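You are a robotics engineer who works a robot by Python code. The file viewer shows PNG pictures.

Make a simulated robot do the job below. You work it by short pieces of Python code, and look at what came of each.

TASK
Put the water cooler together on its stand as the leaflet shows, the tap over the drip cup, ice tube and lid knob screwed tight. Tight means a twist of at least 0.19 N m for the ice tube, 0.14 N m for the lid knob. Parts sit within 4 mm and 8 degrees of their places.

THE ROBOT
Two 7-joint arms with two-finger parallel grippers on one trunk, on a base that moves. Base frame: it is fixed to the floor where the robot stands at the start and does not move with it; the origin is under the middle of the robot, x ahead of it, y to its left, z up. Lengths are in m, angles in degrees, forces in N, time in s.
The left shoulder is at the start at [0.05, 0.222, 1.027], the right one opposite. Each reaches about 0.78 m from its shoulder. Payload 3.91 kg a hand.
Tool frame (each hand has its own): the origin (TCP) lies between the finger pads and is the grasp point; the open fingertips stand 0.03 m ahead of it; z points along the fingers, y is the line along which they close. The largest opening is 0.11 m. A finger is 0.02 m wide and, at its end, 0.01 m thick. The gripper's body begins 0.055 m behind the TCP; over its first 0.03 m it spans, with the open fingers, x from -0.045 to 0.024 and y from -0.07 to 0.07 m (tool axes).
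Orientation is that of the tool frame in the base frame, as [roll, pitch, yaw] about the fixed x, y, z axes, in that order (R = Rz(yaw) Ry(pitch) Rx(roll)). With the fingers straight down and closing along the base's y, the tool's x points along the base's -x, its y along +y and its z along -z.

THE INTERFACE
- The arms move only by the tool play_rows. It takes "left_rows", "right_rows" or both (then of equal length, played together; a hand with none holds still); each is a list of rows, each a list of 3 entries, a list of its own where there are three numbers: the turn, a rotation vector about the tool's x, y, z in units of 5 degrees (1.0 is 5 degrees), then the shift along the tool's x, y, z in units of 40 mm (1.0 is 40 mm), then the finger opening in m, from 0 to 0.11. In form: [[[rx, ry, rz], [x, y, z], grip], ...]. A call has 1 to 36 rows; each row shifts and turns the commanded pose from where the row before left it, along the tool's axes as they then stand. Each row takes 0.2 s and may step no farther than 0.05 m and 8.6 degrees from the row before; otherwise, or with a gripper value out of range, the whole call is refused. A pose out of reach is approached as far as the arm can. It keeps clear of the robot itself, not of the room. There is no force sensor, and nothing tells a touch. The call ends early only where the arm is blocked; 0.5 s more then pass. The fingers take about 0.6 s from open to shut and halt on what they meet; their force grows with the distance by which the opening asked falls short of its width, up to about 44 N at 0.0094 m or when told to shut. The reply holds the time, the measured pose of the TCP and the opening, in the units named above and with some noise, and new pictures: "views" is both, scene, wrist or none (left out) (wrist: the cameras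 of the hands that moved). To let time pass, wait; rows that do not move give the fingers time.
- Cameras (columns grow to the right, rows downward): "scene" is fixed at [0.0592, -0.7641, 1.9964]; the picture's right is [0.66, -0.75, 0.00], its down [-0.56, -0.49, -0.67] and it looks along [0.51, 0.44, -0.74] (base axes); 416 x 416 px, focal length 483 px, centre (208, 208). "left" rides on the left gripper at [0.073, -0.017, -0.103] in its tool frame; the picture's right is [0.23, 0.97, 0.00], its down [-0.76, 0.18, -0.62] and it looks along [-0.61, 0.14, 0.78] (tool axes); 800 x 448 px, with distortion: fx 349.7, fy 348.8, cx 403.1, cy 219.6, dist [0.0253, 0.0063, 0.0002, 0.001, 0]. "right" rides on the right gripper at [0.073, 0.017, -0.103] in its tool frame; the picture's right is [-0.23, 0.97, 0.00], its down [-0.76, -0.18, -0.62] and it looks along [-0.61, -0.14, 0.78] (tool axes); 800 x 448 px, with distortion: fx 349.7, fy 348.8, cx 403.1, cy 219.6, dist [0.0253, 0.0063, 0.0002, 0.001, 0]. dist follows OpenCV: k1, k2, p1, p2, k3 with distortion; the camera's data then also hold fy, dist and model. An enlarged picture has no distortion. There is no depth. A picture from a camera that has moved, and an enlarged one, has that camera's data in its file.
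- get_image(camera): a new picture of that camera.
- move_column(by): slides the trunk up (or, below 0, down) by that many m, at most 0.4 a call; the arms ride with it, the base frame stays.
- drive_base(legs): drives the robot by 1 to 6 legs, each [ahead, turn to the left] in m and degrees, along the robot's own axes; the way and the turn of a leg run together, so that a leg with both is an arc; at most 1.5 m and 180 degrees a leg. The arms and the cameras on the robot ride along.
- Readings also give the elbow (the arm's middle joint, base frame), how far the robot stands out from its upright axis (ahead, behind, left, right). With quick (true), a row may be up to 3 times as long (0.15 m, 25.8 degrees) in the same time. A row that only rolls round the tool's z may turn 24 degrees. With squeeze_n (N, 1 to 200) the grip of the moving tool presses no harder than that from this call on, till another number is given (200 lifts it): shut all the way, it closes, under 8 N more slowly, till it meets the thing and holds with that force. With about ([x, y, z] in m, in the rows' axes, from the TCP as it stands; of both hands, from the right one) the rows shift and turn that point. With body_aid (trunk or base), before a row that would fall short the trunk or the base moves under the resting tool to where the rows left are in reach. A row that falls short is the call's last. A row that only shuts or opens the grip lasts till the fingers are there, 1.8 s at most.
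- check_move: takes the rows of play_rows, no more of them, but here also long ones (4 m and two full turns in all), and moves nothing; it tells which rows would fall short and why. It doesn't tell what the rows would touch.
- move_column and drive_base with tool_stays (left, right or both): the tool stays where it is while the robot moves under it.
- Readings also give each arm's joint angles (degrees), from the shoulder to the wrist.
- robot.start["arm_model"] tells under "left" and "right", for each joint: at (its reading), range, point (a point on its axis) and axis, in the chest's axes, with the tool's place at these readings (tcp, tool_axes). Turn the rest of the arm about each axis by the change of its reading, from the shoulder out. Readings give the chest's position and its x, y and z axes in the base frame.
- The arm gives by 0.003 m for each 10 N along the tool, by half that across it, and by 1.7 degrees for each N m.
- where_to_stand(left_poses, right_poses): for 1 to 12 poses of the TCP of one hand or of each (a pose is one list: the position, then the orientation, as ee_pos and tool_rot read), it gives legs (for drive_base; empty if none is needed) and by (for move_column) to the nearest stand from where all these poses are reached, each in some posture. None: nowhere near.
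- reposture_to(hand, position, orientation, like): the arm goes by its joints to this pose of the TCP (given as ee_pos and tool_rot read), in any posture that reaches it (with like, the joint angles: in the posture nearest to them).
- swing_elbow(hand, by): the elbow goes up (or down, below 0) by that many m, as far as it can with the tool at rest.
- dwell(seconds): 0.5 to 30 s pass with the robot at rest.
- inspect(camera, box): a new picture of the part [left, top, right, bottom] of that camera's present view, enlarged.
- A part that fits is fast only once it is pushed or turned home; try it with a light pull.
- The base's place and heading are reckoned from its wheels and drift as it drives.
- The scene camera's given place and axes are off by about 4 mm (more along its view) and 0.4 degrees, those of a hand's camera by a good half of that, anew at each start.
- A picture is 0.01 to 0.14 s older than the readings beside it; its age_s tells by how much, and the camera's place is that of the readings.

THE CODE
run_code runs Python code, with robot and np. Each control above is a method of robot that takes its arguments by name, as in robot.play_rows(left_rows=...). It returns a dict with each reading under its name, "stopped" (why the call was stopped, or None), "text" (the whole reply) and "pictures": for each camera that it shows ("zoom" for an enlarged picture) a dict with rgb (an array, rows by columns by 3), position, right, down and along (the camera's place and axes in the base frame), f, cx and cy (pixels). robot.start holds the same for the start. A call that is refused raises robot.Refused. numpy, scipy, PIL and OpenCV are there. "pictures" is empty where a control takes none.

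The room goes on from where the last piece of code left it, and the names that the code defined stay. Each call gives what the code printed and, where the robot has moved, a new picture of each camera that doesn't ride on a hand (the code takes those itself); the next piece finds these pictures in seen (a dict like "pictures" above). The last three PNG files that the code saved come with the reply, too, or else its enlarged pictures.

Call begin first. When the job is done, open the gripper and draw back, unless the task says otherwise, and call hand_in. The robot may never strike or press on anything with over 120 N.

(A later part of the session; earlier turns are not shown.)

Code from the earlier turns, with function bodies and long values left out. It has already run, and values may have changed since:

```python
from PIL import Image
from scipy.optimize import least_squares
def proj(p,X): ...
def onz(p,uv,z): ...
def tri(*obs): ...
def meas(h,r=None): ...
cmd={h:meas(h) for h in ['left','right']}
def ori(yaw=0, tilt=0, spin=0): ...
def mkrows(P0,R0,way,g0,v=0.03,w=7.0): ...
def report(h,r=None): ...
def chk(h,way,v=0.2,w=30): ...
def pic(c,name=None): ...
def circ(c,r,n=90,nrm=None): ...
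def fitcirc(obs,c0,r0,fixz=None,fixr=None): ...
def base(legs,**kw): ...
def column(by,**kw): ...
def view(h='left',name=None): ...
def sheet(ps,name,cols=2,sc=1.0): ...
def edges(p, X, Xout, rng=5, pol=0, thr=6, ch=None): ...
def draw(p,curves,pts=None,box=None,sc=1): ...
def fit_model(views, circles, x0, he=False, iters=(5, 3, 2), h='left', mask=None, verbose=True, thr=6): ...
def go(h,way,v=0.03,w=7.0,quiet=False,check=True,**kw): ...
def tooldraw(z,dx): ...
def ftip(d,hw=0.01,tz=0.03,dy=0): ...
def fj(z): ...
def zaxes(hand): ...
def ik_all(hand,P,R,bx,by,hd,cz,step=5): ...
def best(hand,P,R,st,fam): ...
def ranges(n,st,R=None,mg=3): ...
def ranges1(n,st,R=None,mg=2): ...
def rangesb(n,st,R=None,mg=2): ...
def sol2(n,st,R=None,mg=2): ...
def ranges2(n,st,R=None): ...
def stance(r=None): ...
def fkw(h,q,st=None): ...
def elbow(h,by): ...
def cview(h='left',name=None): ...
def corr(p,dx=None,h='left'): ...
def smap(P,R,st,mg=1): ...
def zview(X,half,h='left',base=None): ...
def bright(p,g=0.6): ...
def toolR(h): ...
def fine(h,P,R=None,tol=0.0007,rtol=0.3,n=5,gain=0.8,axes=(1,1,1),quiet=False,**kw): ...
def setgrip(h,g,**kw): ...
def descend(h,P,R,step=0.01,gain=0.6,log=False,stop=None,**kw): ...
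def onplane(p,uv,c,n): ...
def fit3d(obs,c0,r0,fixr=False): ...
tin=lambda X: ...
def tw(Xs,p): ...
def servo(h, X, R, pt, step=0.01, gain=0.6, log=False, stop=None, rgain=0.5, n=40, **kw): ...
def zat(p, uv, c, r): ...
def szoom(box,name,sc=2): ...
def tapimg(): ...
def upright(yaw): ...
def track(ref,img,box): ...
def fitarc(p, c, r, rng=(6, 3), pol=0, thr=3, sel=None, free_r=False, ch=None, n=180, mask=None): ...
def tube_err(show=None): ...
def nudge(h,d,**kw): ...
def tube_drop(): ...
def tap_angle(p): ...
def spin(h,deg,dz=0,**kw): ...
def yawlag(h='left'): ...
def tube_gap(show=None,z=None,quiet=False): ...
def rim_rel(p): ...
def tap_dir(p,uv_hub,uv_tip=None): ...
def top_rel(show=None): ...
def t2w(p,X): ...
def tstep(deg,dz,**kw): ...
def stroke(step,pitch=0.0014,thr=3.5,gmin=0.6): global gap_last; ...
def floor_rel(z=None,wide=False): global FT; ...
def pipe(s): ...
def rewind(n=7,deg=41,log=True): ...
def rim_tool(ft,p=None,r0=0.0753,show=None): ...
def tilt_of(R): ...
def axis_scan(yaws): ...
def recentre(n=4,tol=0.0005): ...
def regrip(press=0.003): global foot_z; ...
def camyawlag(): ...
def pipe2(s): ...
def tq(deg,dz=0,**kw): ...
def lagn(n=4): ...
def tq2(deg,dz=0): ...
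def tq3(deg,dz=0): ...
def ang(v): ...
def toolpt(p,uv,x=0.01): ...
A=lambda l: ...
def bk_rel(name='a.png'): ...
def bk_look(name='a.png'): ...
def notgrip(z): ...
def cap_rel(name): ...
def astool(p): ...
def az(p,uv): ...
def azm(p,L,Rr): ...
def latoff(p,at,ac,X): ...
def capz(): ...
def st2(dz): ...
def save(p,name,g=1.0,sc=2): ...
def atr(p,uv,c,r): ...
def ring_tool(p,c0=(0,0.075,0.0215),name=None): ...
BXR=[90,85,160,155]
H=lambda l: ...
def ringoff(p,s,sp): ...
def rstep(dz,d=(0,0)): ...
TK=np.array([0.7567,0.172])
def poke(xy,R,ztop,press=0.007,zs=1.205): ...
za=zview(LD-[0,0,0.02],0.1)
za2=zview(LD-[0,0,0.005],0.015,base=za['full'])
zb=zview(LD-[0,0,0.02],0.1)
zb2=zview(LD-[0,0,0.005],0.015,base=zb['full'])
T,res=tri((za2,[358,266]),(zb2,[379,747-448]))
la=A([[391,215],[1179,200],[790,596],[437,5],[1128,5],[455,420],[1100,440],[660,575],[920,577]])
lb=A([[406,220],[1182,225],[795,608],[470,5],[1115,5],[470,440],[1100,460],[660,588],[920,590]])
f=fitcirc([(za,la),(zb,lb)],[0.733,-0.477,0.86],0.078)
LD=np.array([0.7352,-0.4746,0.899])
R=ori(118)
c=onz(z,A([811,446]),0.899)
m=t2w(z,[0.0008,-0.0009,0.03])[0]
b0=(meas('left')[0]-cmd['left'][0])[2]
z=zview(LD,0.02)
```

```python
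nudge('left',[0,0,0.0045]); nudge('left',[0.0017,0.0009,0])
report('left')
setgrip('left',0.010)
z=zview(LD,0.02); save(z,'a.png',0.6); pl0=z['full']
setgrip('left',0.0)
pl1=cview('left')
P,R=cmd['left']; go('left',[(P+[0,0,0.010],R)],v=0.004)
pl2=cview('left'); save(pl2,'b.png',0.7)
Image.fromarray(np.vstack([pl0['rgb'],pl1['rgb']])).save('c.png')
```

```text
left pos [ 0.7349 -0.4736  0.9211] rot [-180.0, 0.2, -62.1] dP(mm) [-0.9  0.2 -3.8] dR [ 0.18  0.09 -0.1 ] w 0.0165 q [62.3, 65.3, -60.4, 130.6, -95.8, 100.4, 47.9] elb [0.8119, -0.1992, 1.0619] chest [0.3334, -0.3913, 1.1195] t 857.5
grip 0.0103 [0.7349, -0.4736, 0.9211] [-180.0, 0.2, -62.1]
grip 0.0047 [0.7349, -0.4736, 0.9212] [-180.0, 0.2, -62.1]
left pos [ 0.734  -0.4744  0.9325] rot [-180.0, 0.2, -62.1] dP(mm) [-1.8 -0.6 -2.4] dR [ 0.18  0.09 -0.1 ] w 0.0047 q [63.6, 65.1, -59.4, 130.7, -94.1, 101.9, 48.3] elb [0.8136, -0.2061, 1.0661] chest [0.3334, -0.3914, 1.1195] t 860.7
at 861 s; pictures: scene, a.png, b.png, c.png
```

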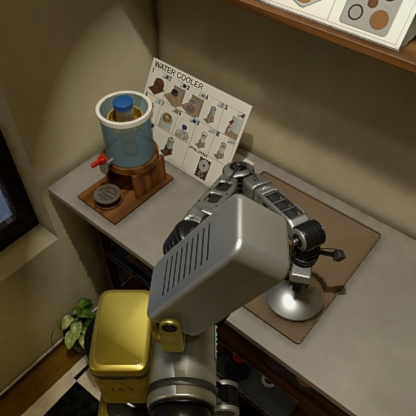

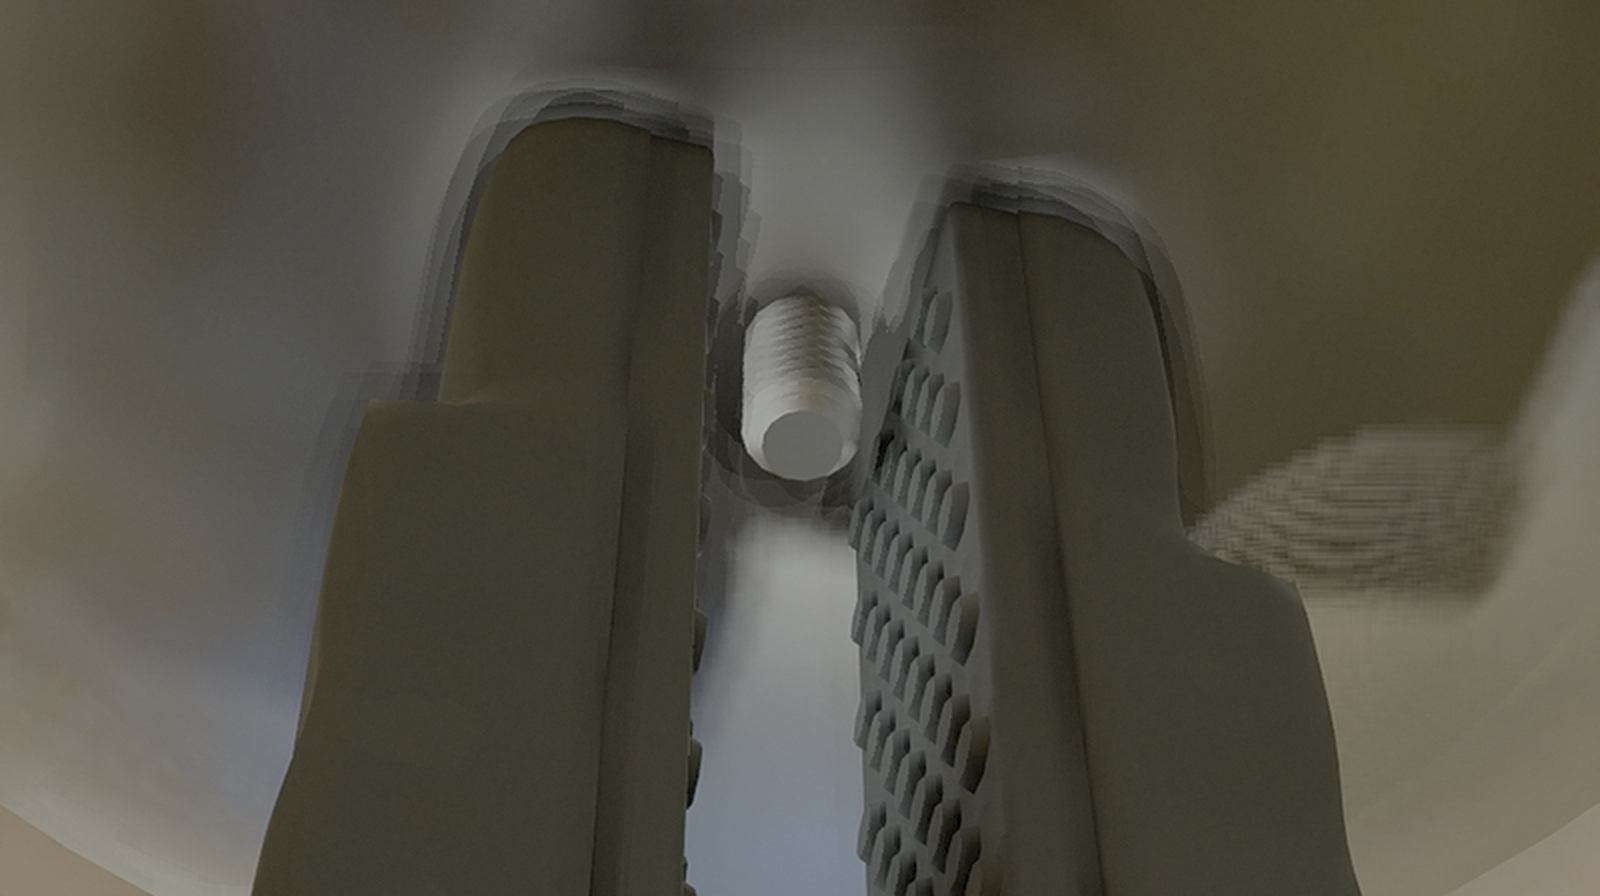

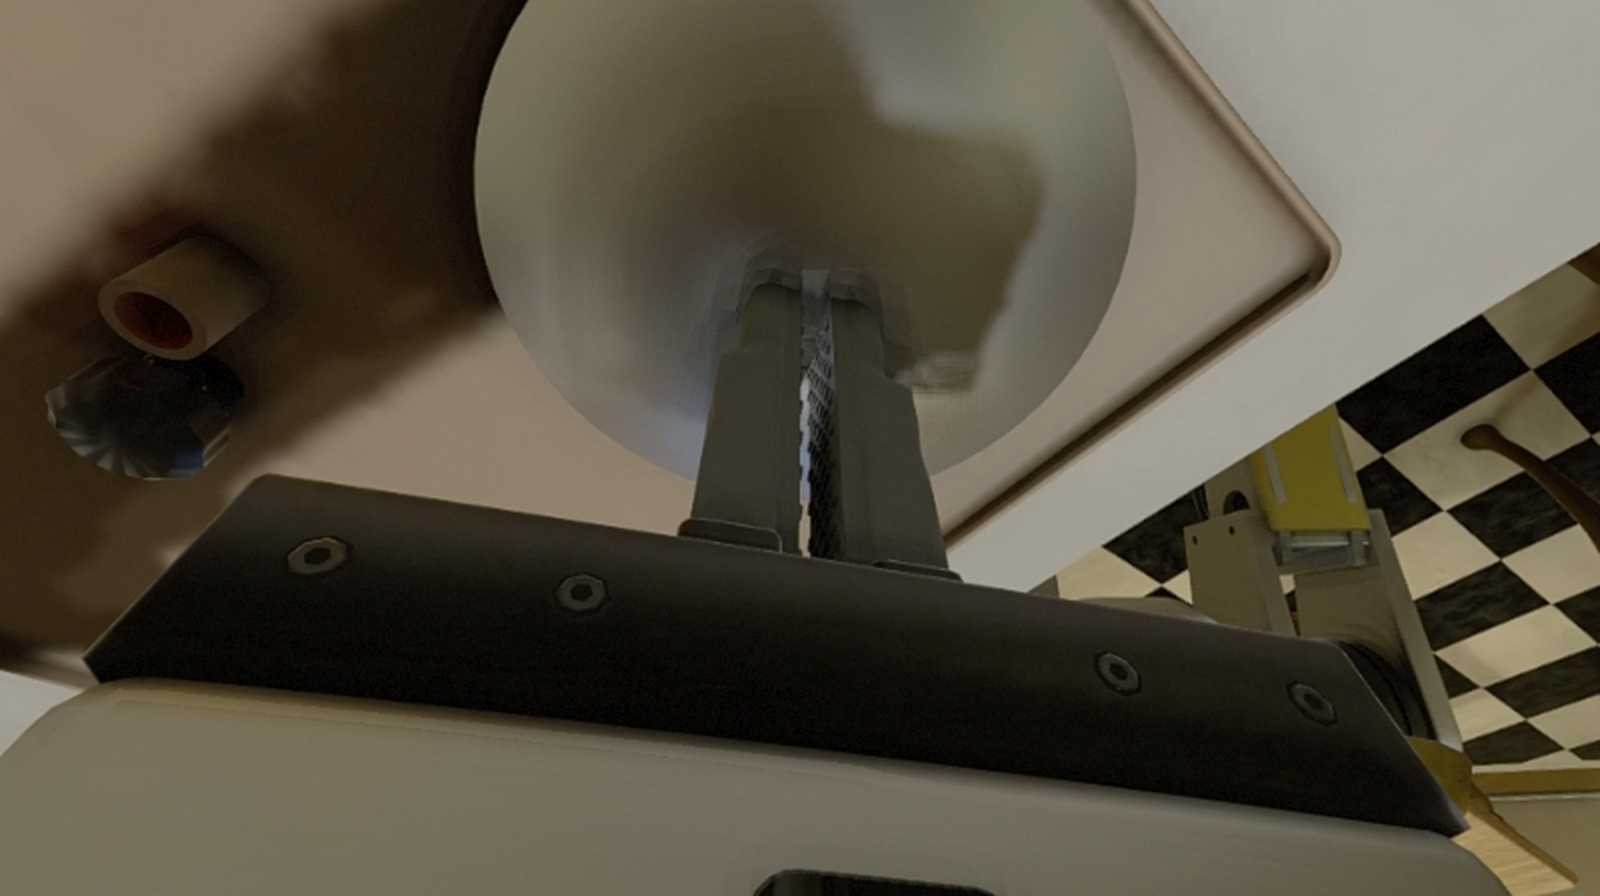

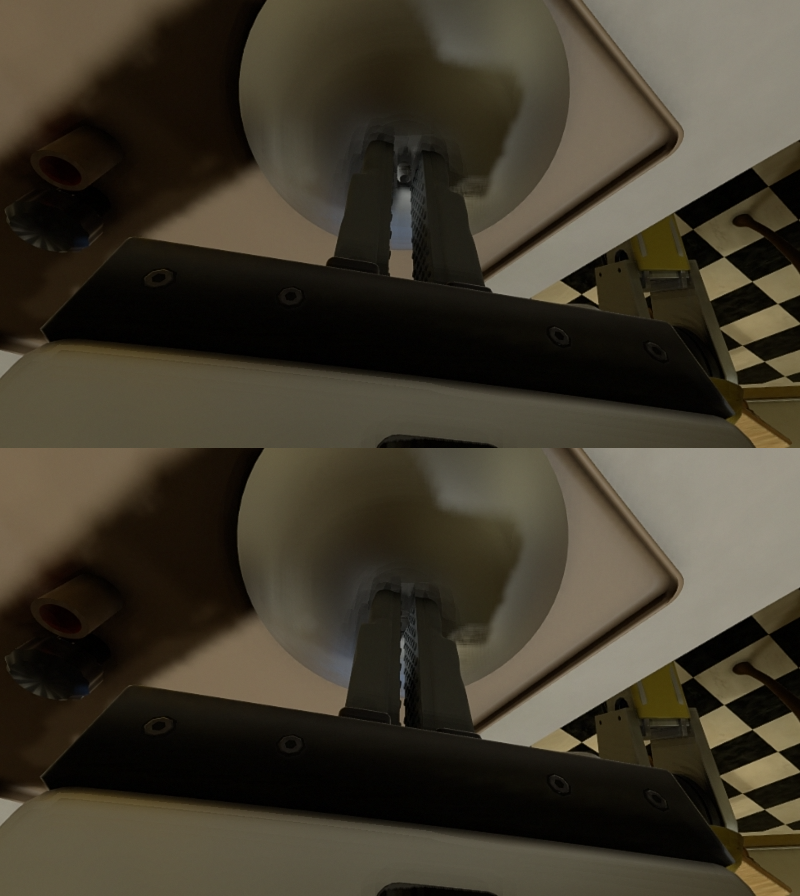

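```python
def lid_tool(p,c0=(0,-0.001,0.0625)):
    q=astool(p); c0=np.array(c0,float)
    for g in (7,3):
        uv,idx=edges(q,circ(c0,0.0796,360),circ(c0,0.0806,360),g,0,3); uv=uv[((uv[:,0]<340)|(uv[:,0]>475))&(uv[:,1]>3)]
        X=onz(q,uv,c0[2]); s_=least_squares(lambda x:(np.hypot(X[:,0]-x[0],X[:,1]-x[1])-x[2])*1000,[c0[0],c0[1],0.0796],loss='cauchy',f_scale=0.2,x_scale=1e-3); c0[:2]=s_.x[:2]
    print('lid in tool',np.round(s_.x*1000,2),len(uv),round(float(np.median(np.abs(s_.fun))),2)); return s_.x
for p in (pl0,pl1,pl2): lid_tool(p)
robot.dwell(seconds=3); lid_tool(cview('left'))
go('left',[([0.74,-0.47,0.97],ori(118)),([0.80,-0.40,1.02],ori(118))],v=0.012)
lid_tool(cview('left'))
st=stance()
for z_ in (1.265,1.215): print(smap(np.array([0.7567,0.172,z_]),ori(143),(st[0],st[1],-21.7,1.23)))
```

```text
lid in tool [ 1.27 -0.2  79.01] 203 0.04
lid in tool [ 1.23 -0.96 79.03] 204 0.05
lid in tool [ 1.26 -0.95 79.02] 193 0.05
lid in tool [ 1.25 -0.94 79.02] 196 0.05
left pos [ 0.8    -0.3986  1.0181] rot [179.9, 0.2, -62.1] dP(mm) [-0.   1.4 -1.9] dR [ 0.13  0.18 -0.1 ] w 0.0047 q [69.9, 81.9, -48.8, 124.6, -79.7, 109.1, 29.5] elb [0.7866, -0.1271, 1.1111] chest [0.3335, -0.3913, 1.1195] t 867.5
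lid in tool [ 1.26 -0.93 79.  ] 199 0.05
...010.........|01122343210....
.....0.........00112334543210..
at 868 s; pictures: scene
```

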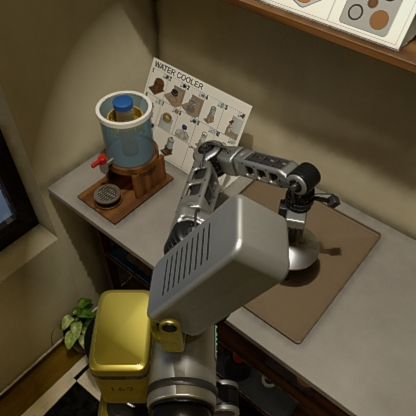

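```python
lidT=np.array([0.00125,-0.00094,0.0625])
go('left',[([0.85,-0.35,1.04],ori(118))],v=0.015)
P=meas('left')[0]; 
sc=robot.get_image(camera='scene')['pictures']['scene']; uv=proj(sc,P-[0,0,0.055]); print(uv)
s=szoom([uv[0]-36,uv[1]-36,uv[0]+36,uv[1]+36],'a.png',2)
r=column(0.11)
r=base([[0,26.3]])
report('left'); lid_tool(cview('left'))
R=ori(143); Pl=np.r_[TK,1.158]-R@lidT; print(Pl)
way=[([0.78,-0.05,1.22],R),([0.77,0.0,1.262],R),([Pl[0],Pl[1],1.262],R)]
chk('left',way+[(Pl,R)])
```

```text
left pos [ 0.8471 -0.3507  1.0361] rot [179.9, 0.1, -62.1] dP(mm) [-2.9 -0.7 -3.9] dR [ 0.04  0.14 -0.1 ] w 0.0047 q [69.1, 90.8, -47.3, 116.6, -79.5, 109.4, 13.7] elb [0.7622, -0.0908, 1.1265] chest [0.3335, -0.3913, 1.1195] t 869.4
[282.8168 222.2839]
None [0.3331, -0.3918, 1.231] [-0.474, 0.009] 871.3
None [0.3334, -0.39, -21.8] [0.3329, -0.392, 1.231] 873.2 [0.414, 0.293, 0.579, 0.559]
left pos [ 0.7761 -0.1266  1.1464] rot [179.9, 0.2, -36.0] dP(mm) [0. 0. 0.] dR [0. 0. 0.] w 0.0047 q [71.0, 91.0, -49.6, 116.8, -79.6, 109.0, 13.8] elb [0.5878, 0.0673, 1.2421] chest [0.3329, -0.392, 1.231] t 873.2
lid in tool [ 1.2  -0.92 79.02] 196 0.06
[0.7551 0.172  1.2205]
every row is in reach
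at 874 s; pictures: scene, a.png
```

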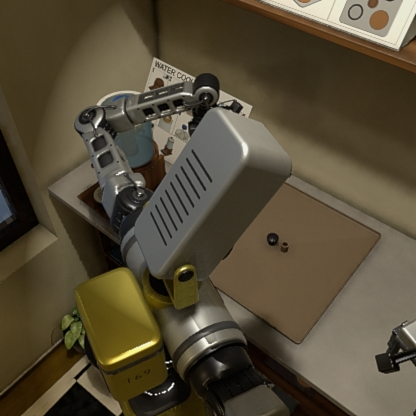

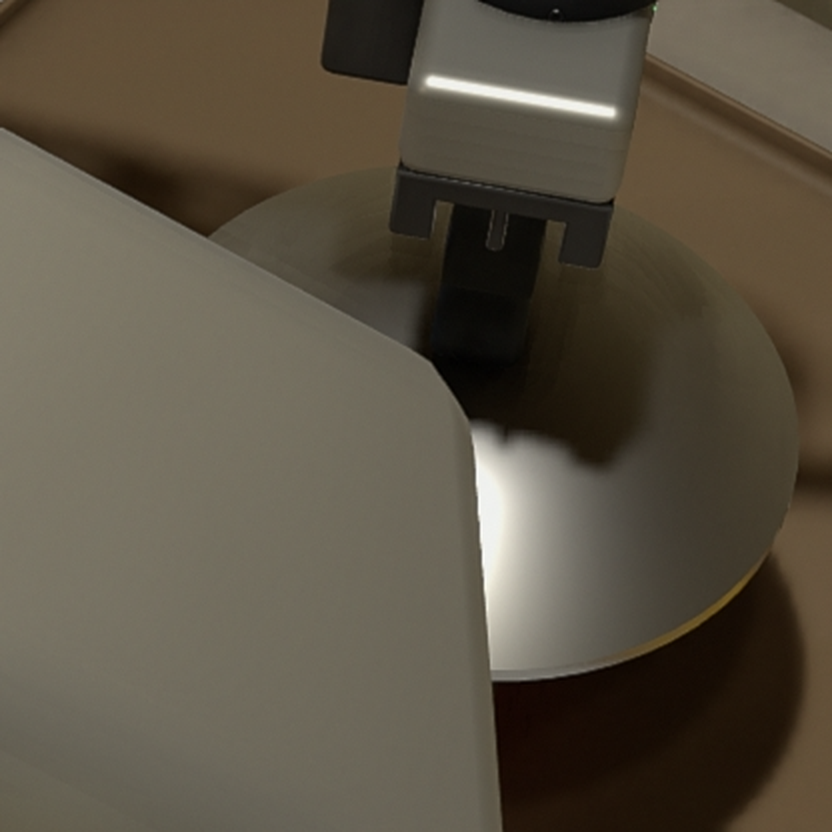

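```python
go('left',way,v=0.018,w=6)
descend('left',[Pl[0],Pl[1],1.245],R,step=0.01,gain=0.6)
z=zview([0.756,0.172,1.165],0.085); save(z,'a.png',0.7); lid_tool(z['full'])
s=szoom(BXR,'b.png',2); report('left')
```

```text
left pos [0.7551 0.1701 1.2635] rot [-179.9, 0.2, -36.9] dP(mm) [-0.  -1.9  1.5] dR [0.2 0.1 0.1] w 0.0047 q [27.6, 124.0, -33.1, 61.0, -63.3, 103.3, -58.4] elb [0.5048, 0.056, 1.3785] chest [0.3331, -0.3916, 1.231] t 878.1
lid in tool [ 1.23 -0.83 78.99] 196 0.06
left pos [0.7565 0.1722 1.2439] rot [-179.8, 0.2, -36.9] dP(mm) [ 2.  -0.9 -0.7] dR [0.47 0.1  0.18] w 0.0047 q [30.8, 123.4, -36.7, 64.3, -64.0, 100.7, -57.0] elb [0.4985, 0.0589, 1.3714] chest [0.333, -0.3916, 1.231] t 880.2
at 880 s; pictures: scene, a.png, b.png
```

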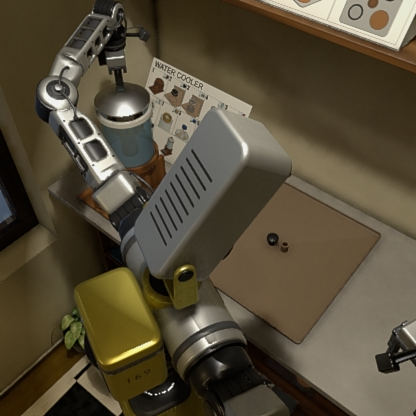

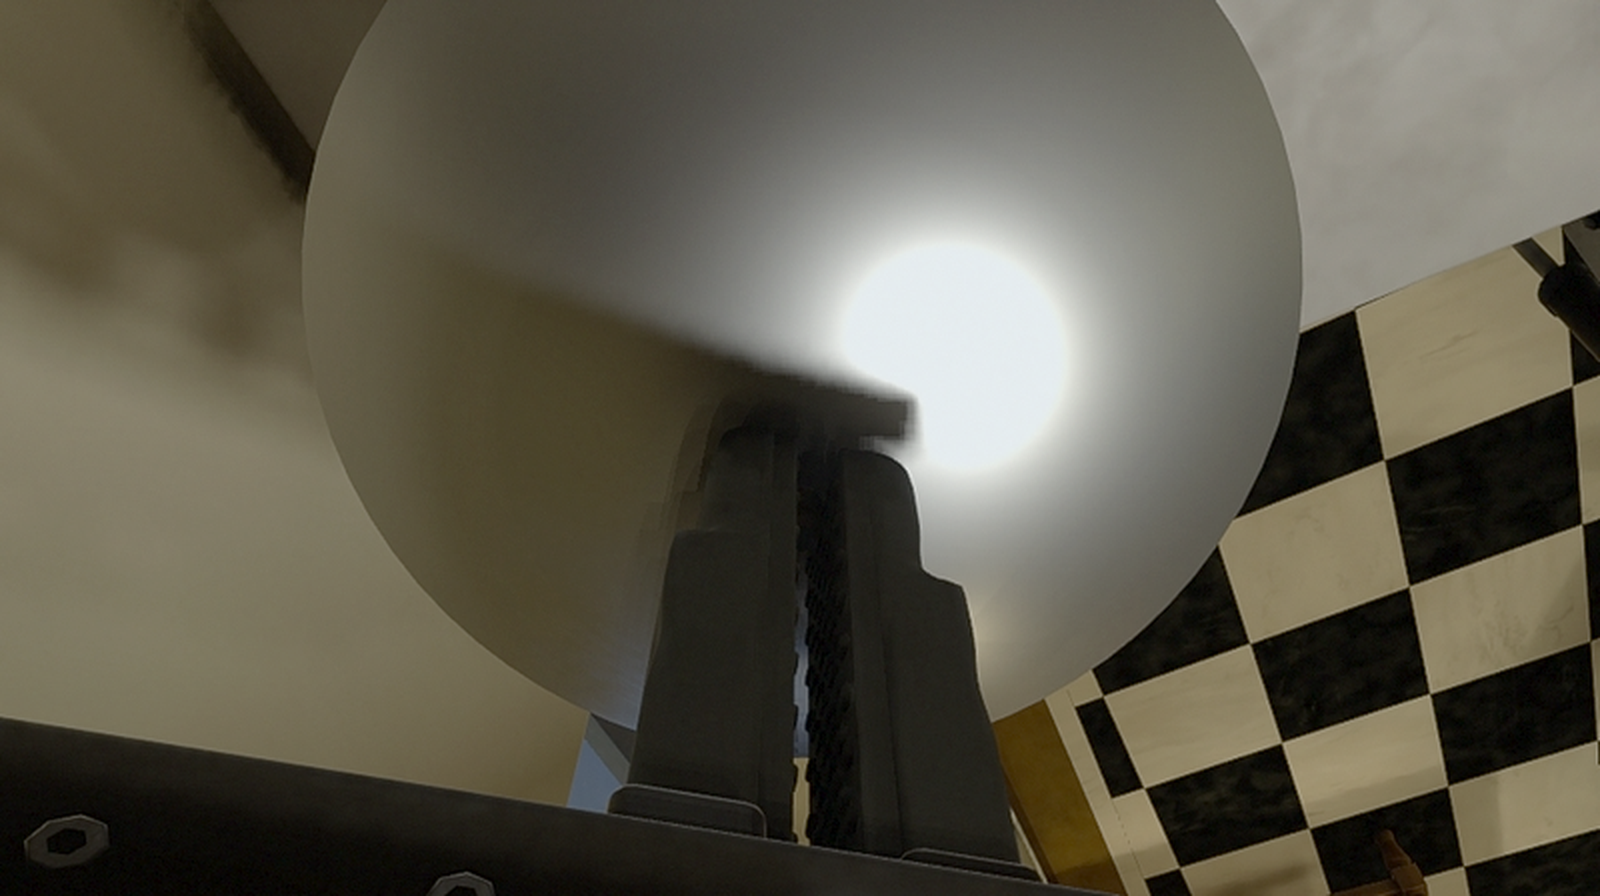

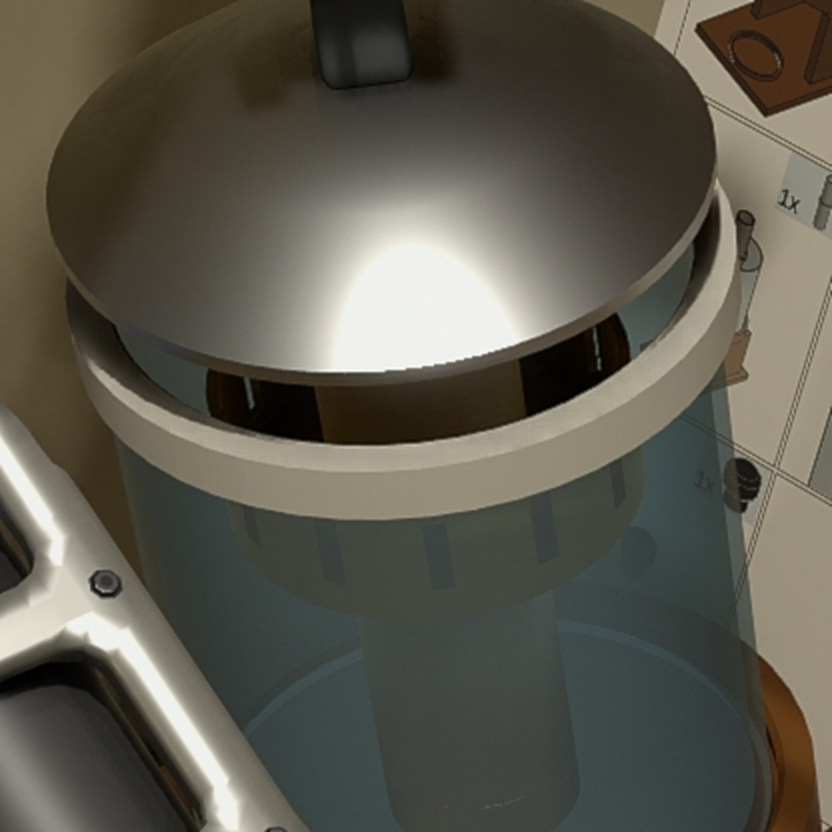

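```python
ar=azm(s,A([[67,290],[75,345]]),A([[736,240],[741,280]])); al=azm(s,A([[47,190],[48,203]]),A([[716,140],[717,152]]))
n1,o1,D=latoff(s,ar[0],al[0],[0.756,0.172,1.16]); print(n1,o1*1000,'r',D*np.sin(ar[1]),D*np.sin(al[1]))
C0=cmd['left'][0].copy(); Rl=cmd['left'][1].copy(); ty=R[:,1]
res=[]
go('left',[(C0+[0,0,0.017],Rl)],v=0.01,quiet=True)
for sg in (1,-1):
    go('left',[(C0+[0,0,0.017]+sg*0.06*ty,Rl)],v=0.015,quiet=True)
    p=cview('left'); res.append(p); print(t2w(p,lidT),p['P'],cmd['left'][0])
go('left',[(C0+[0,0,0.017],Rl),(C0,Rl)],v=0.015)
Image.fromarray(np.vstack([draw(dict(p,rgb=(255*(p['rgb']/255.)**0.7).astype(np.uint8)),[circ([TK[0],TK[1],1.153],0.081)],box=[100,0,700,280],sc=2) for p in res])).save('a.png')
```

```text
[-0.7985  0.602 ] -0.989380536389494 r 0.07980376824575945 0.07838687599751791
[[0.7209 0.1251 1.2004]] [0.7194 0.1251 1.2629] [0.7184 0.1252 1.2616]
[[0.7933 0.2204 1.2013]] [0.7905 0.2203 1.2635] [0.7906 0.221  1.2616]
left pos [0.7549 0.1728 1.2462] rot [-180.0, -0.4, -36.8] dP(mm) [ 0.4 -0.3  1.6] dR [-0.05 -0.26  0.28] w 0.0047 q [31.7, 122.3, -35.5, 63.4, -65.4, 102.1, -56.9] elb [0.4968, 0.0586, 1.3645] chest [0.333, -0.3916, 1.231] t 887.5
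at 887 s; pictures: scene, a.png
```

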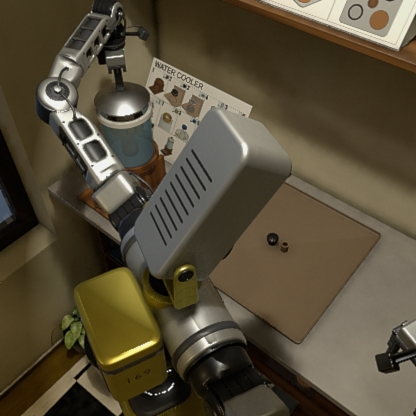

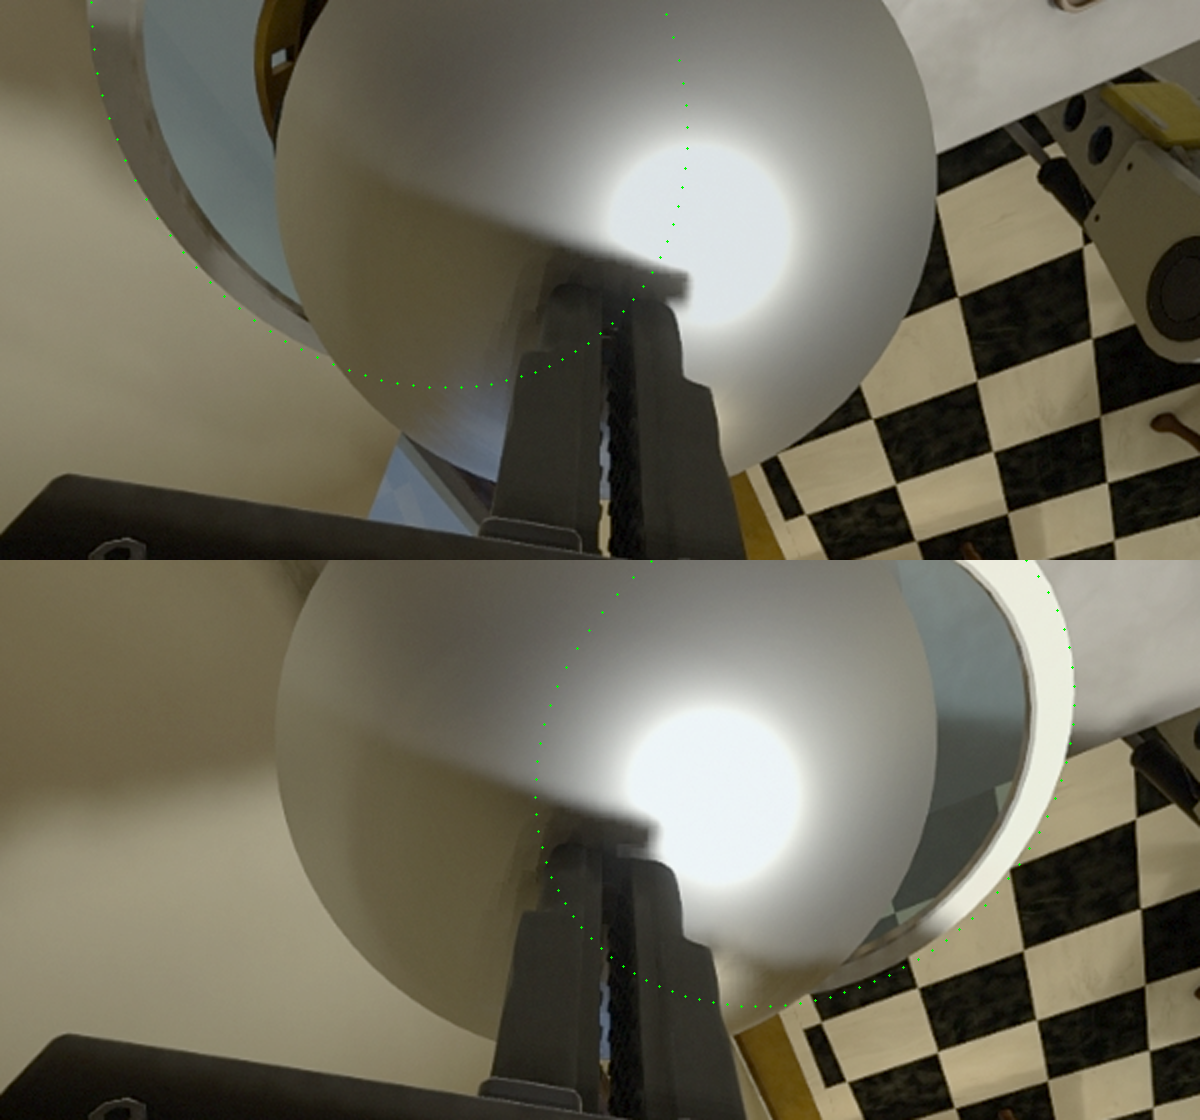

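```python
Hh=lambda l,dy=0:(np.array(l,float)-[0,dy]+0.5)/2-0.5+[100,0]
pts=[Hh([[89,5],[97,75],[125,160],[172,235],[230,297],[300,345]]),Hh([[1030,562],[1062,615],[1074,690],[1063,775],[1025,855],[965,917],[900,960],[830,988]],560)]
offs=[]
for p,pp,sg in zip(res,pts,(1,-1)):
    for zz in (1.151,1.153,1.155):
        f=fitcirc([(p,pp)],[TK[0],TK[1],zz],0.081,fixz=zz,fixr=0.081); o=(f[0][:2]-(t2w(p,lidT)[0]-sg*0.06*ty)[:2])*1000; print(sg,zz,f[0][:2],round(f[1]*1000,2),np.round(o,1),'along ty %.1f n1 %.1f'%(o@ty[:2],o@n1))
s=szoom(BXR,'b.png',2)
```

```text
1 1.151 [0.758  0.1728] 0.11 [ 1.  -0.2] along ty -0.4 n1 -0.9
1 1.153 [0.7582 0.1712] 0.13 [ 1.2 -1.8] along ty 0.7 n1 -2.0
1 1.155 [0.7583 0.1697] 0.18 [ 1.3 -3.3] along ty 1.8 n1 -3.1
-1 1.151 [0.7583 0.1708] 0.81 [ 1.1 -1.7] along ty 0.7 n1 -1.9
-1 1.153 [0.7597 0.1718] 0.96 [ 2.6 -0.7] along ty -1.0 n1 -2.5
-1 1.155 [0.7612 0.1728] 1.11 [4.  0.3] along ty -2.7 n1 -3.0
at 887 s; pictures: b.png
```

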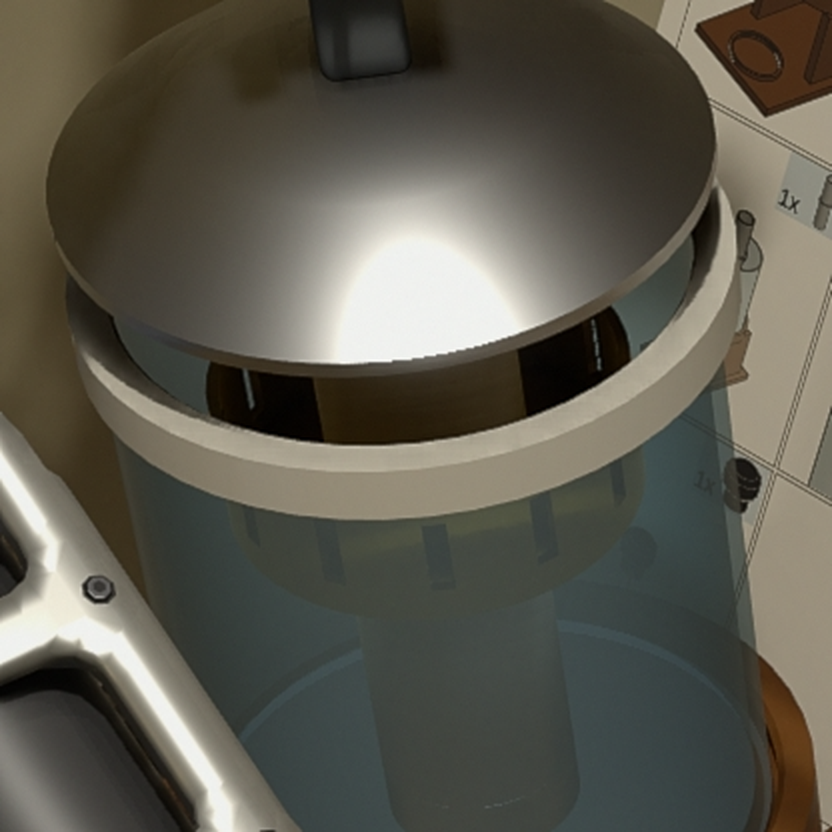

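```python
nudge('left',[0.0009,-0.0007,-0.008]); nudge('left',[0,0,-0.008])
s0=szoom(BXR,'a.png',2)
def lstep(dz,d=(0,0)):
    nudge('left',[d[0],d[1],dz]); q=cview('left'); P=q['P']; lag=(P-cmd['left'][0])*1000; s=szoom(BXR,None)
    print('aim %.4f'%cmd['left'][0][2],P,np.round(lag,1),'finger',np.round(track(s0['rgb'],s['rgb'],[155,45,220,80])[0],1),'ring',np.round(track(s0['rgb'],s['rgb'],[250,232,320,262])[0],1),end=' '); lid_tool(q)
    return lag[2],q,s
for i in range(12):
    l,q,s=lstep(-0.002)
    if l>3.5: break
save(s,'b.png')
```

```text
aim 1.2266 [0.7577 0.1704 1.228 ] [ 2.3 -2.   1.4] finger [0.1 4.4] ring [-0. -0.] lid in tool [ 1.16 -0.8  79.03] 196 0.06
aim 1.2246 [0.7576 0.1714 1.2257] [ 2.2 -1.   1.1] finger [0.7 7.1] ring [-0. -0.] lid in tool [ 1.15 -0.8  79.03] 197 0.06
aim 1.2226 [0.757  0.1705 1.2235] [ 1.6 -1.9  0.9] finger [ 1.3 12.9] ring [-0. -0.] lid in tool [ 1.16 -0.8  79.03] 199 0.07
aim 1.2206 [0.7556 0.1693 1.2224] [ 0.2 -3.1  1.8] finger [ 1.8 16.2] ring [-0. -0.] lid in tool [ 1.16 -0.8  79.02] 198 0.07
aim 1.2186 [0.7561 0.1697 1.2213] [ 0.7 -2.7  2.7] finger [ 1.7 17.4] ring [0.2 0.1] lid in tool [ 1.24 -0.55 79.05] 202 0.11
aim 1.2166 [0.7569 0.1714 1.2201] [ 1.5 -1.   3.5] finger [ 1.6 18.1] ring [ 0.6 -0.1] lid in tool [ 0.83 -0.13 79.17] 203 0.13
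at 895 s; pictures: scene, a.png, b.png
```

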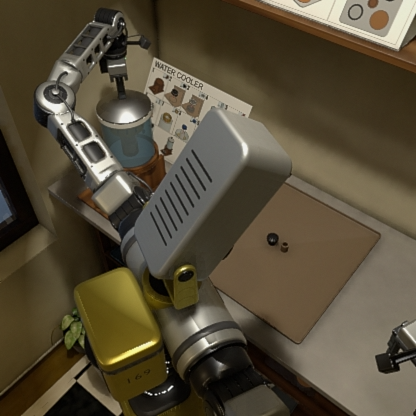

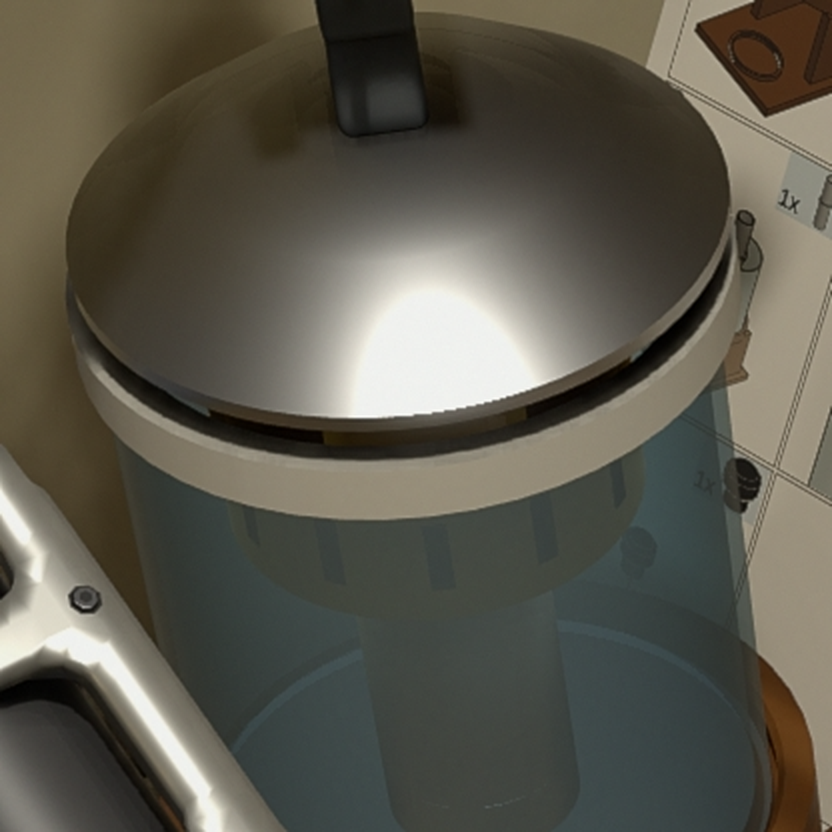

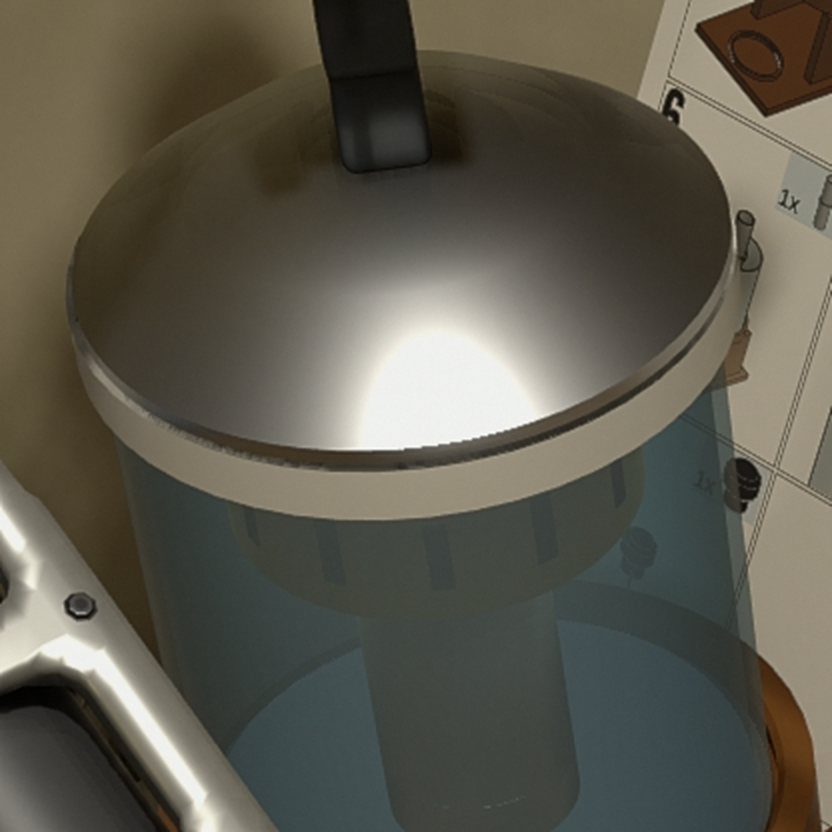

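```python
for i in range(3): l,q,s=lstep(-0.002)
l,q,s=lstep(0.005); l,q,s=lstep(0.004)
def joint(name):
    ims=[szoom(b,None)['rgb'] for b in ([92,102,112,122],[110,112,130,132],[138,98,158,118],[126,108,146,128])]
    Image.fromarray(np.vstack([np.hstack(ims[:2]),np.hstack(ims[2:])])).save(name)
joint('a.png')
```

```text
aim 1.2146 [0.7569 0.1714 1.22  ] [ 1.5 -1.   5.4] finger [ 1.6 18.3] ring [ 0.7 -0. ] lid in tool [ 0.75 -0.01 79.19] 202 0.12
aim 1.2126 [0.7567 0.1714 1.22  ] [ 1.3 -1.   7.4] finger [ 1.2 18.4] ring [ 0.8 -0. ] lid in tool [ 0.6   0.09 79.22] 201 0.13
aim 1.2106 [0.7556 0.1693 1.2211] [ 0.2 -3.1 10.5] finger [ 0.9 19.1] ring [-0.1  1. ] lid in tool [ 0.5   0.23 79.21] 198 0.13
aim 1.2156 [0.756  0.1707 1.2206] [ 0.6 -1.7  5. ] finger [ 1.1 18.6] ring [-0.9  1. ] lid in tool [ 0.6   0.07 79.2 ] 202 0.14
aim 1.2196 [0.7571 0.1698 1.222 ] [ 1.7 -2.6  2.4] finger [-0.7 14.9] ring [ 0.8 -0. ] lid in tool [ 1.09 -0.4  79.04] 198 0.12
at 899 s; pictures: scene, a.png
```

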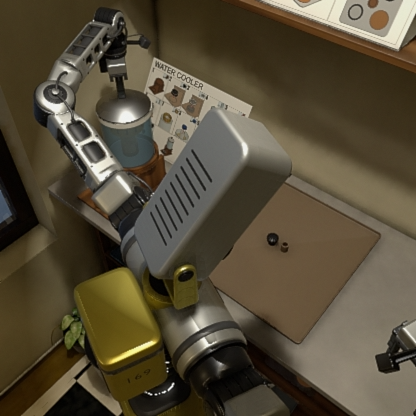

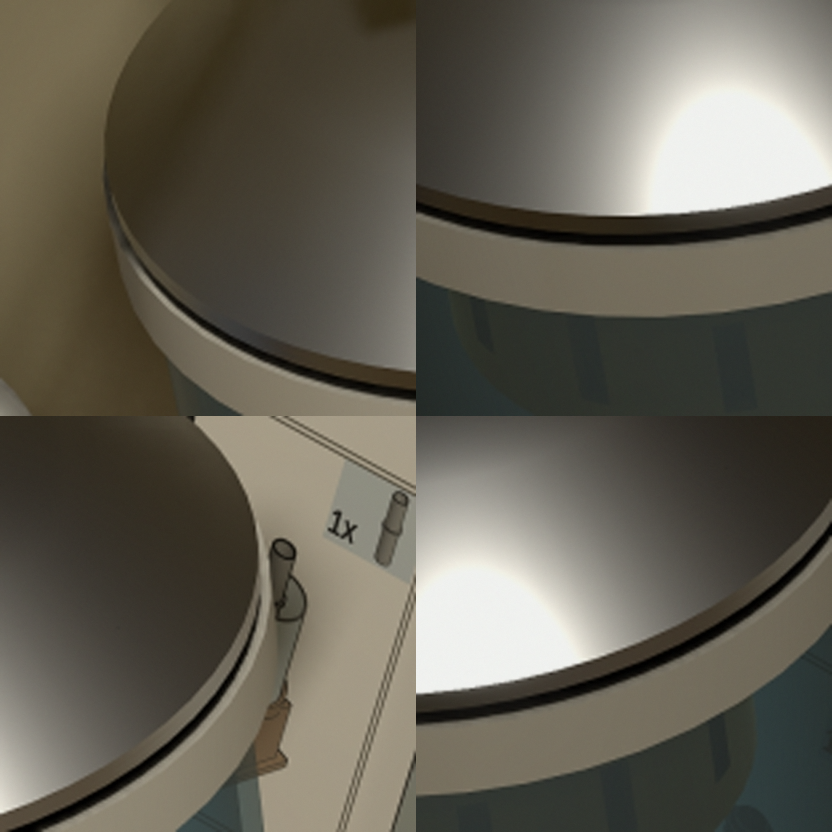

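```python
l,q,s=lstep(-0.002); l,q,s=lstep(-0.0015)
joint('a.png')
l,q,s=lstep(0.0008)
setgrip('left',0.008); setgrip('left',0.016)
q=cview('left'); lid_tool(q)
P,R=cmd['left']; go('left',[(P+[0,0,0.03],R)],v=0.008)
joint('b.png')
z=zview([0.756,0.172,1.165],0.085); save(z,'c.png',0.7)
```

```text
aim 1.2176 [0.7564 0.1726 1.2211] [1.  0.2 3.5] finger [-0.3 17.6] ring [ 0.8 -0. ] lid in tool [ 1.09 -0.45 79.03] 195 0.11
aim 1.2161 [0.7559 0.1711 1.2185] [ 0.5 -1.3  2.4] finger [ 0.9 21.4] ring [-1.1  0.9] lid in tool [ 0.58 -0.81 79.07] 202 0.05
aim 1.2169 [0.756  0.1713 1.2187] [ 0.6 -1.1  1.8] finger [ 0.8 20.6] ring [-1.1  0.9] lid in tool [ 0.56 -0.8  79.06] 200 0.06
grip 0.0068 [0.756, 0.1713, 1.2189] [-179.9, -0.3, -36.9]
grip 0.0164 [0.7561, 0.1714, 1.2188] [-179.9, -0.3, -36.9]
lid in tool [ 0.7  -0.78 78.92] 189 0.05
left pos [0.7574 0.1714 1.2493] rot [-179.9, -0.3, -36.8] dP(mm) [ 2.  -1.   2.4] dR [ 0.09 -0.24  0.28] w 0.0164 q [31.0, 122.4, -34.8, 62.9, -65.2, 102.3, -57.1] elb [0.5002, 0.0596, 1.3699] chest [0.3323, -0.3917, 1.2309] t 905.4
at 906 s; pictures: scene, a.png, b.png, c.png
```

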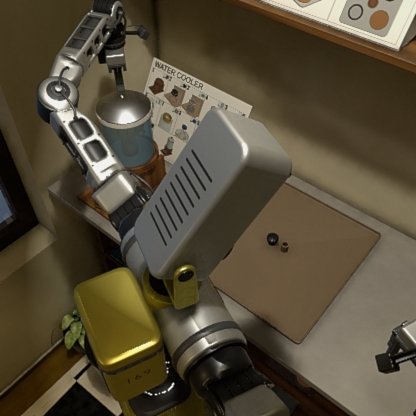

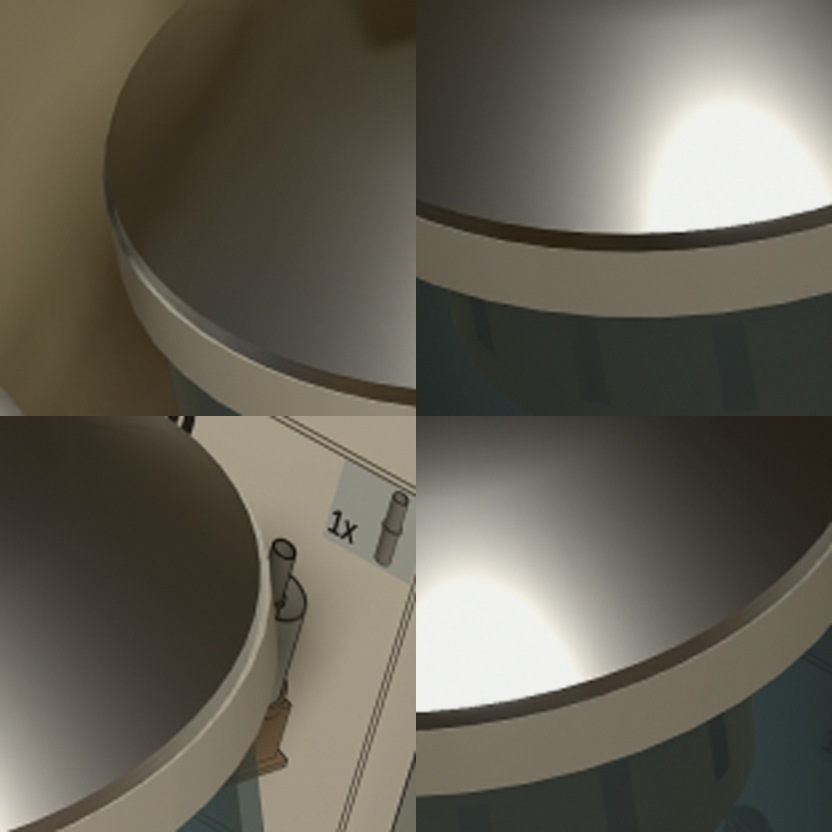

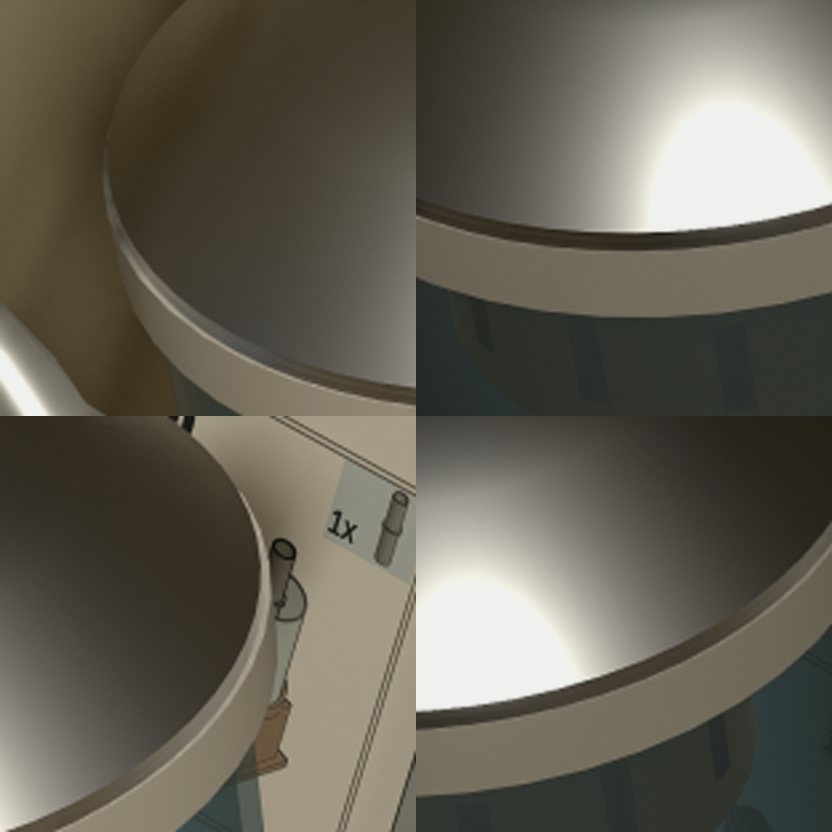

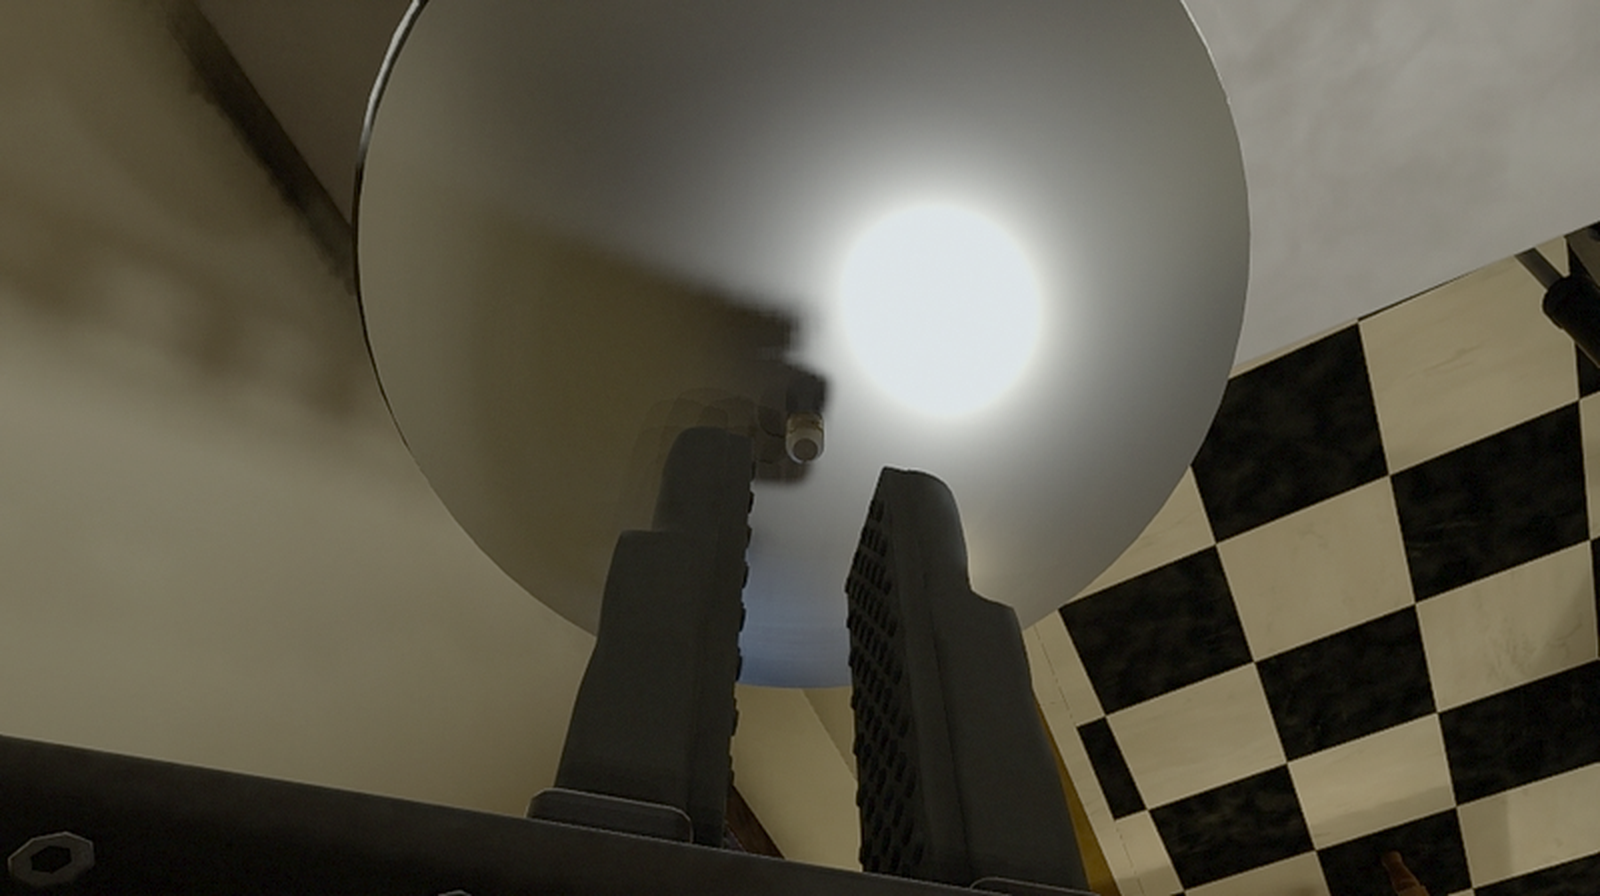

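```python
zs1=zview([0.757,0.171,1.194],0.012); L1=z
ims=[zs1['rgb']]; vs=[zs1]
for yaw in (233,323):
    go('left',[(cmd['left'][0],ori(yaw))],v=0.02,w=8,quiet=True)
    zz=zview([0.757,0.171,1.194],0.012); vs.append(zz); ims.append(zz['rgb'])
    save(zview([0.756,0.172,1.165],0.085,base=zz['full']),'b.png' if yaw==233 else 'c.png',0.7)
Image.fromarray((255*(np.vstack(ims)/255.)**0.6).astype(np.uint8)).save('a.png')
```

```text
at 913 s; pictures: scene, b.png, c.png, a.png
```

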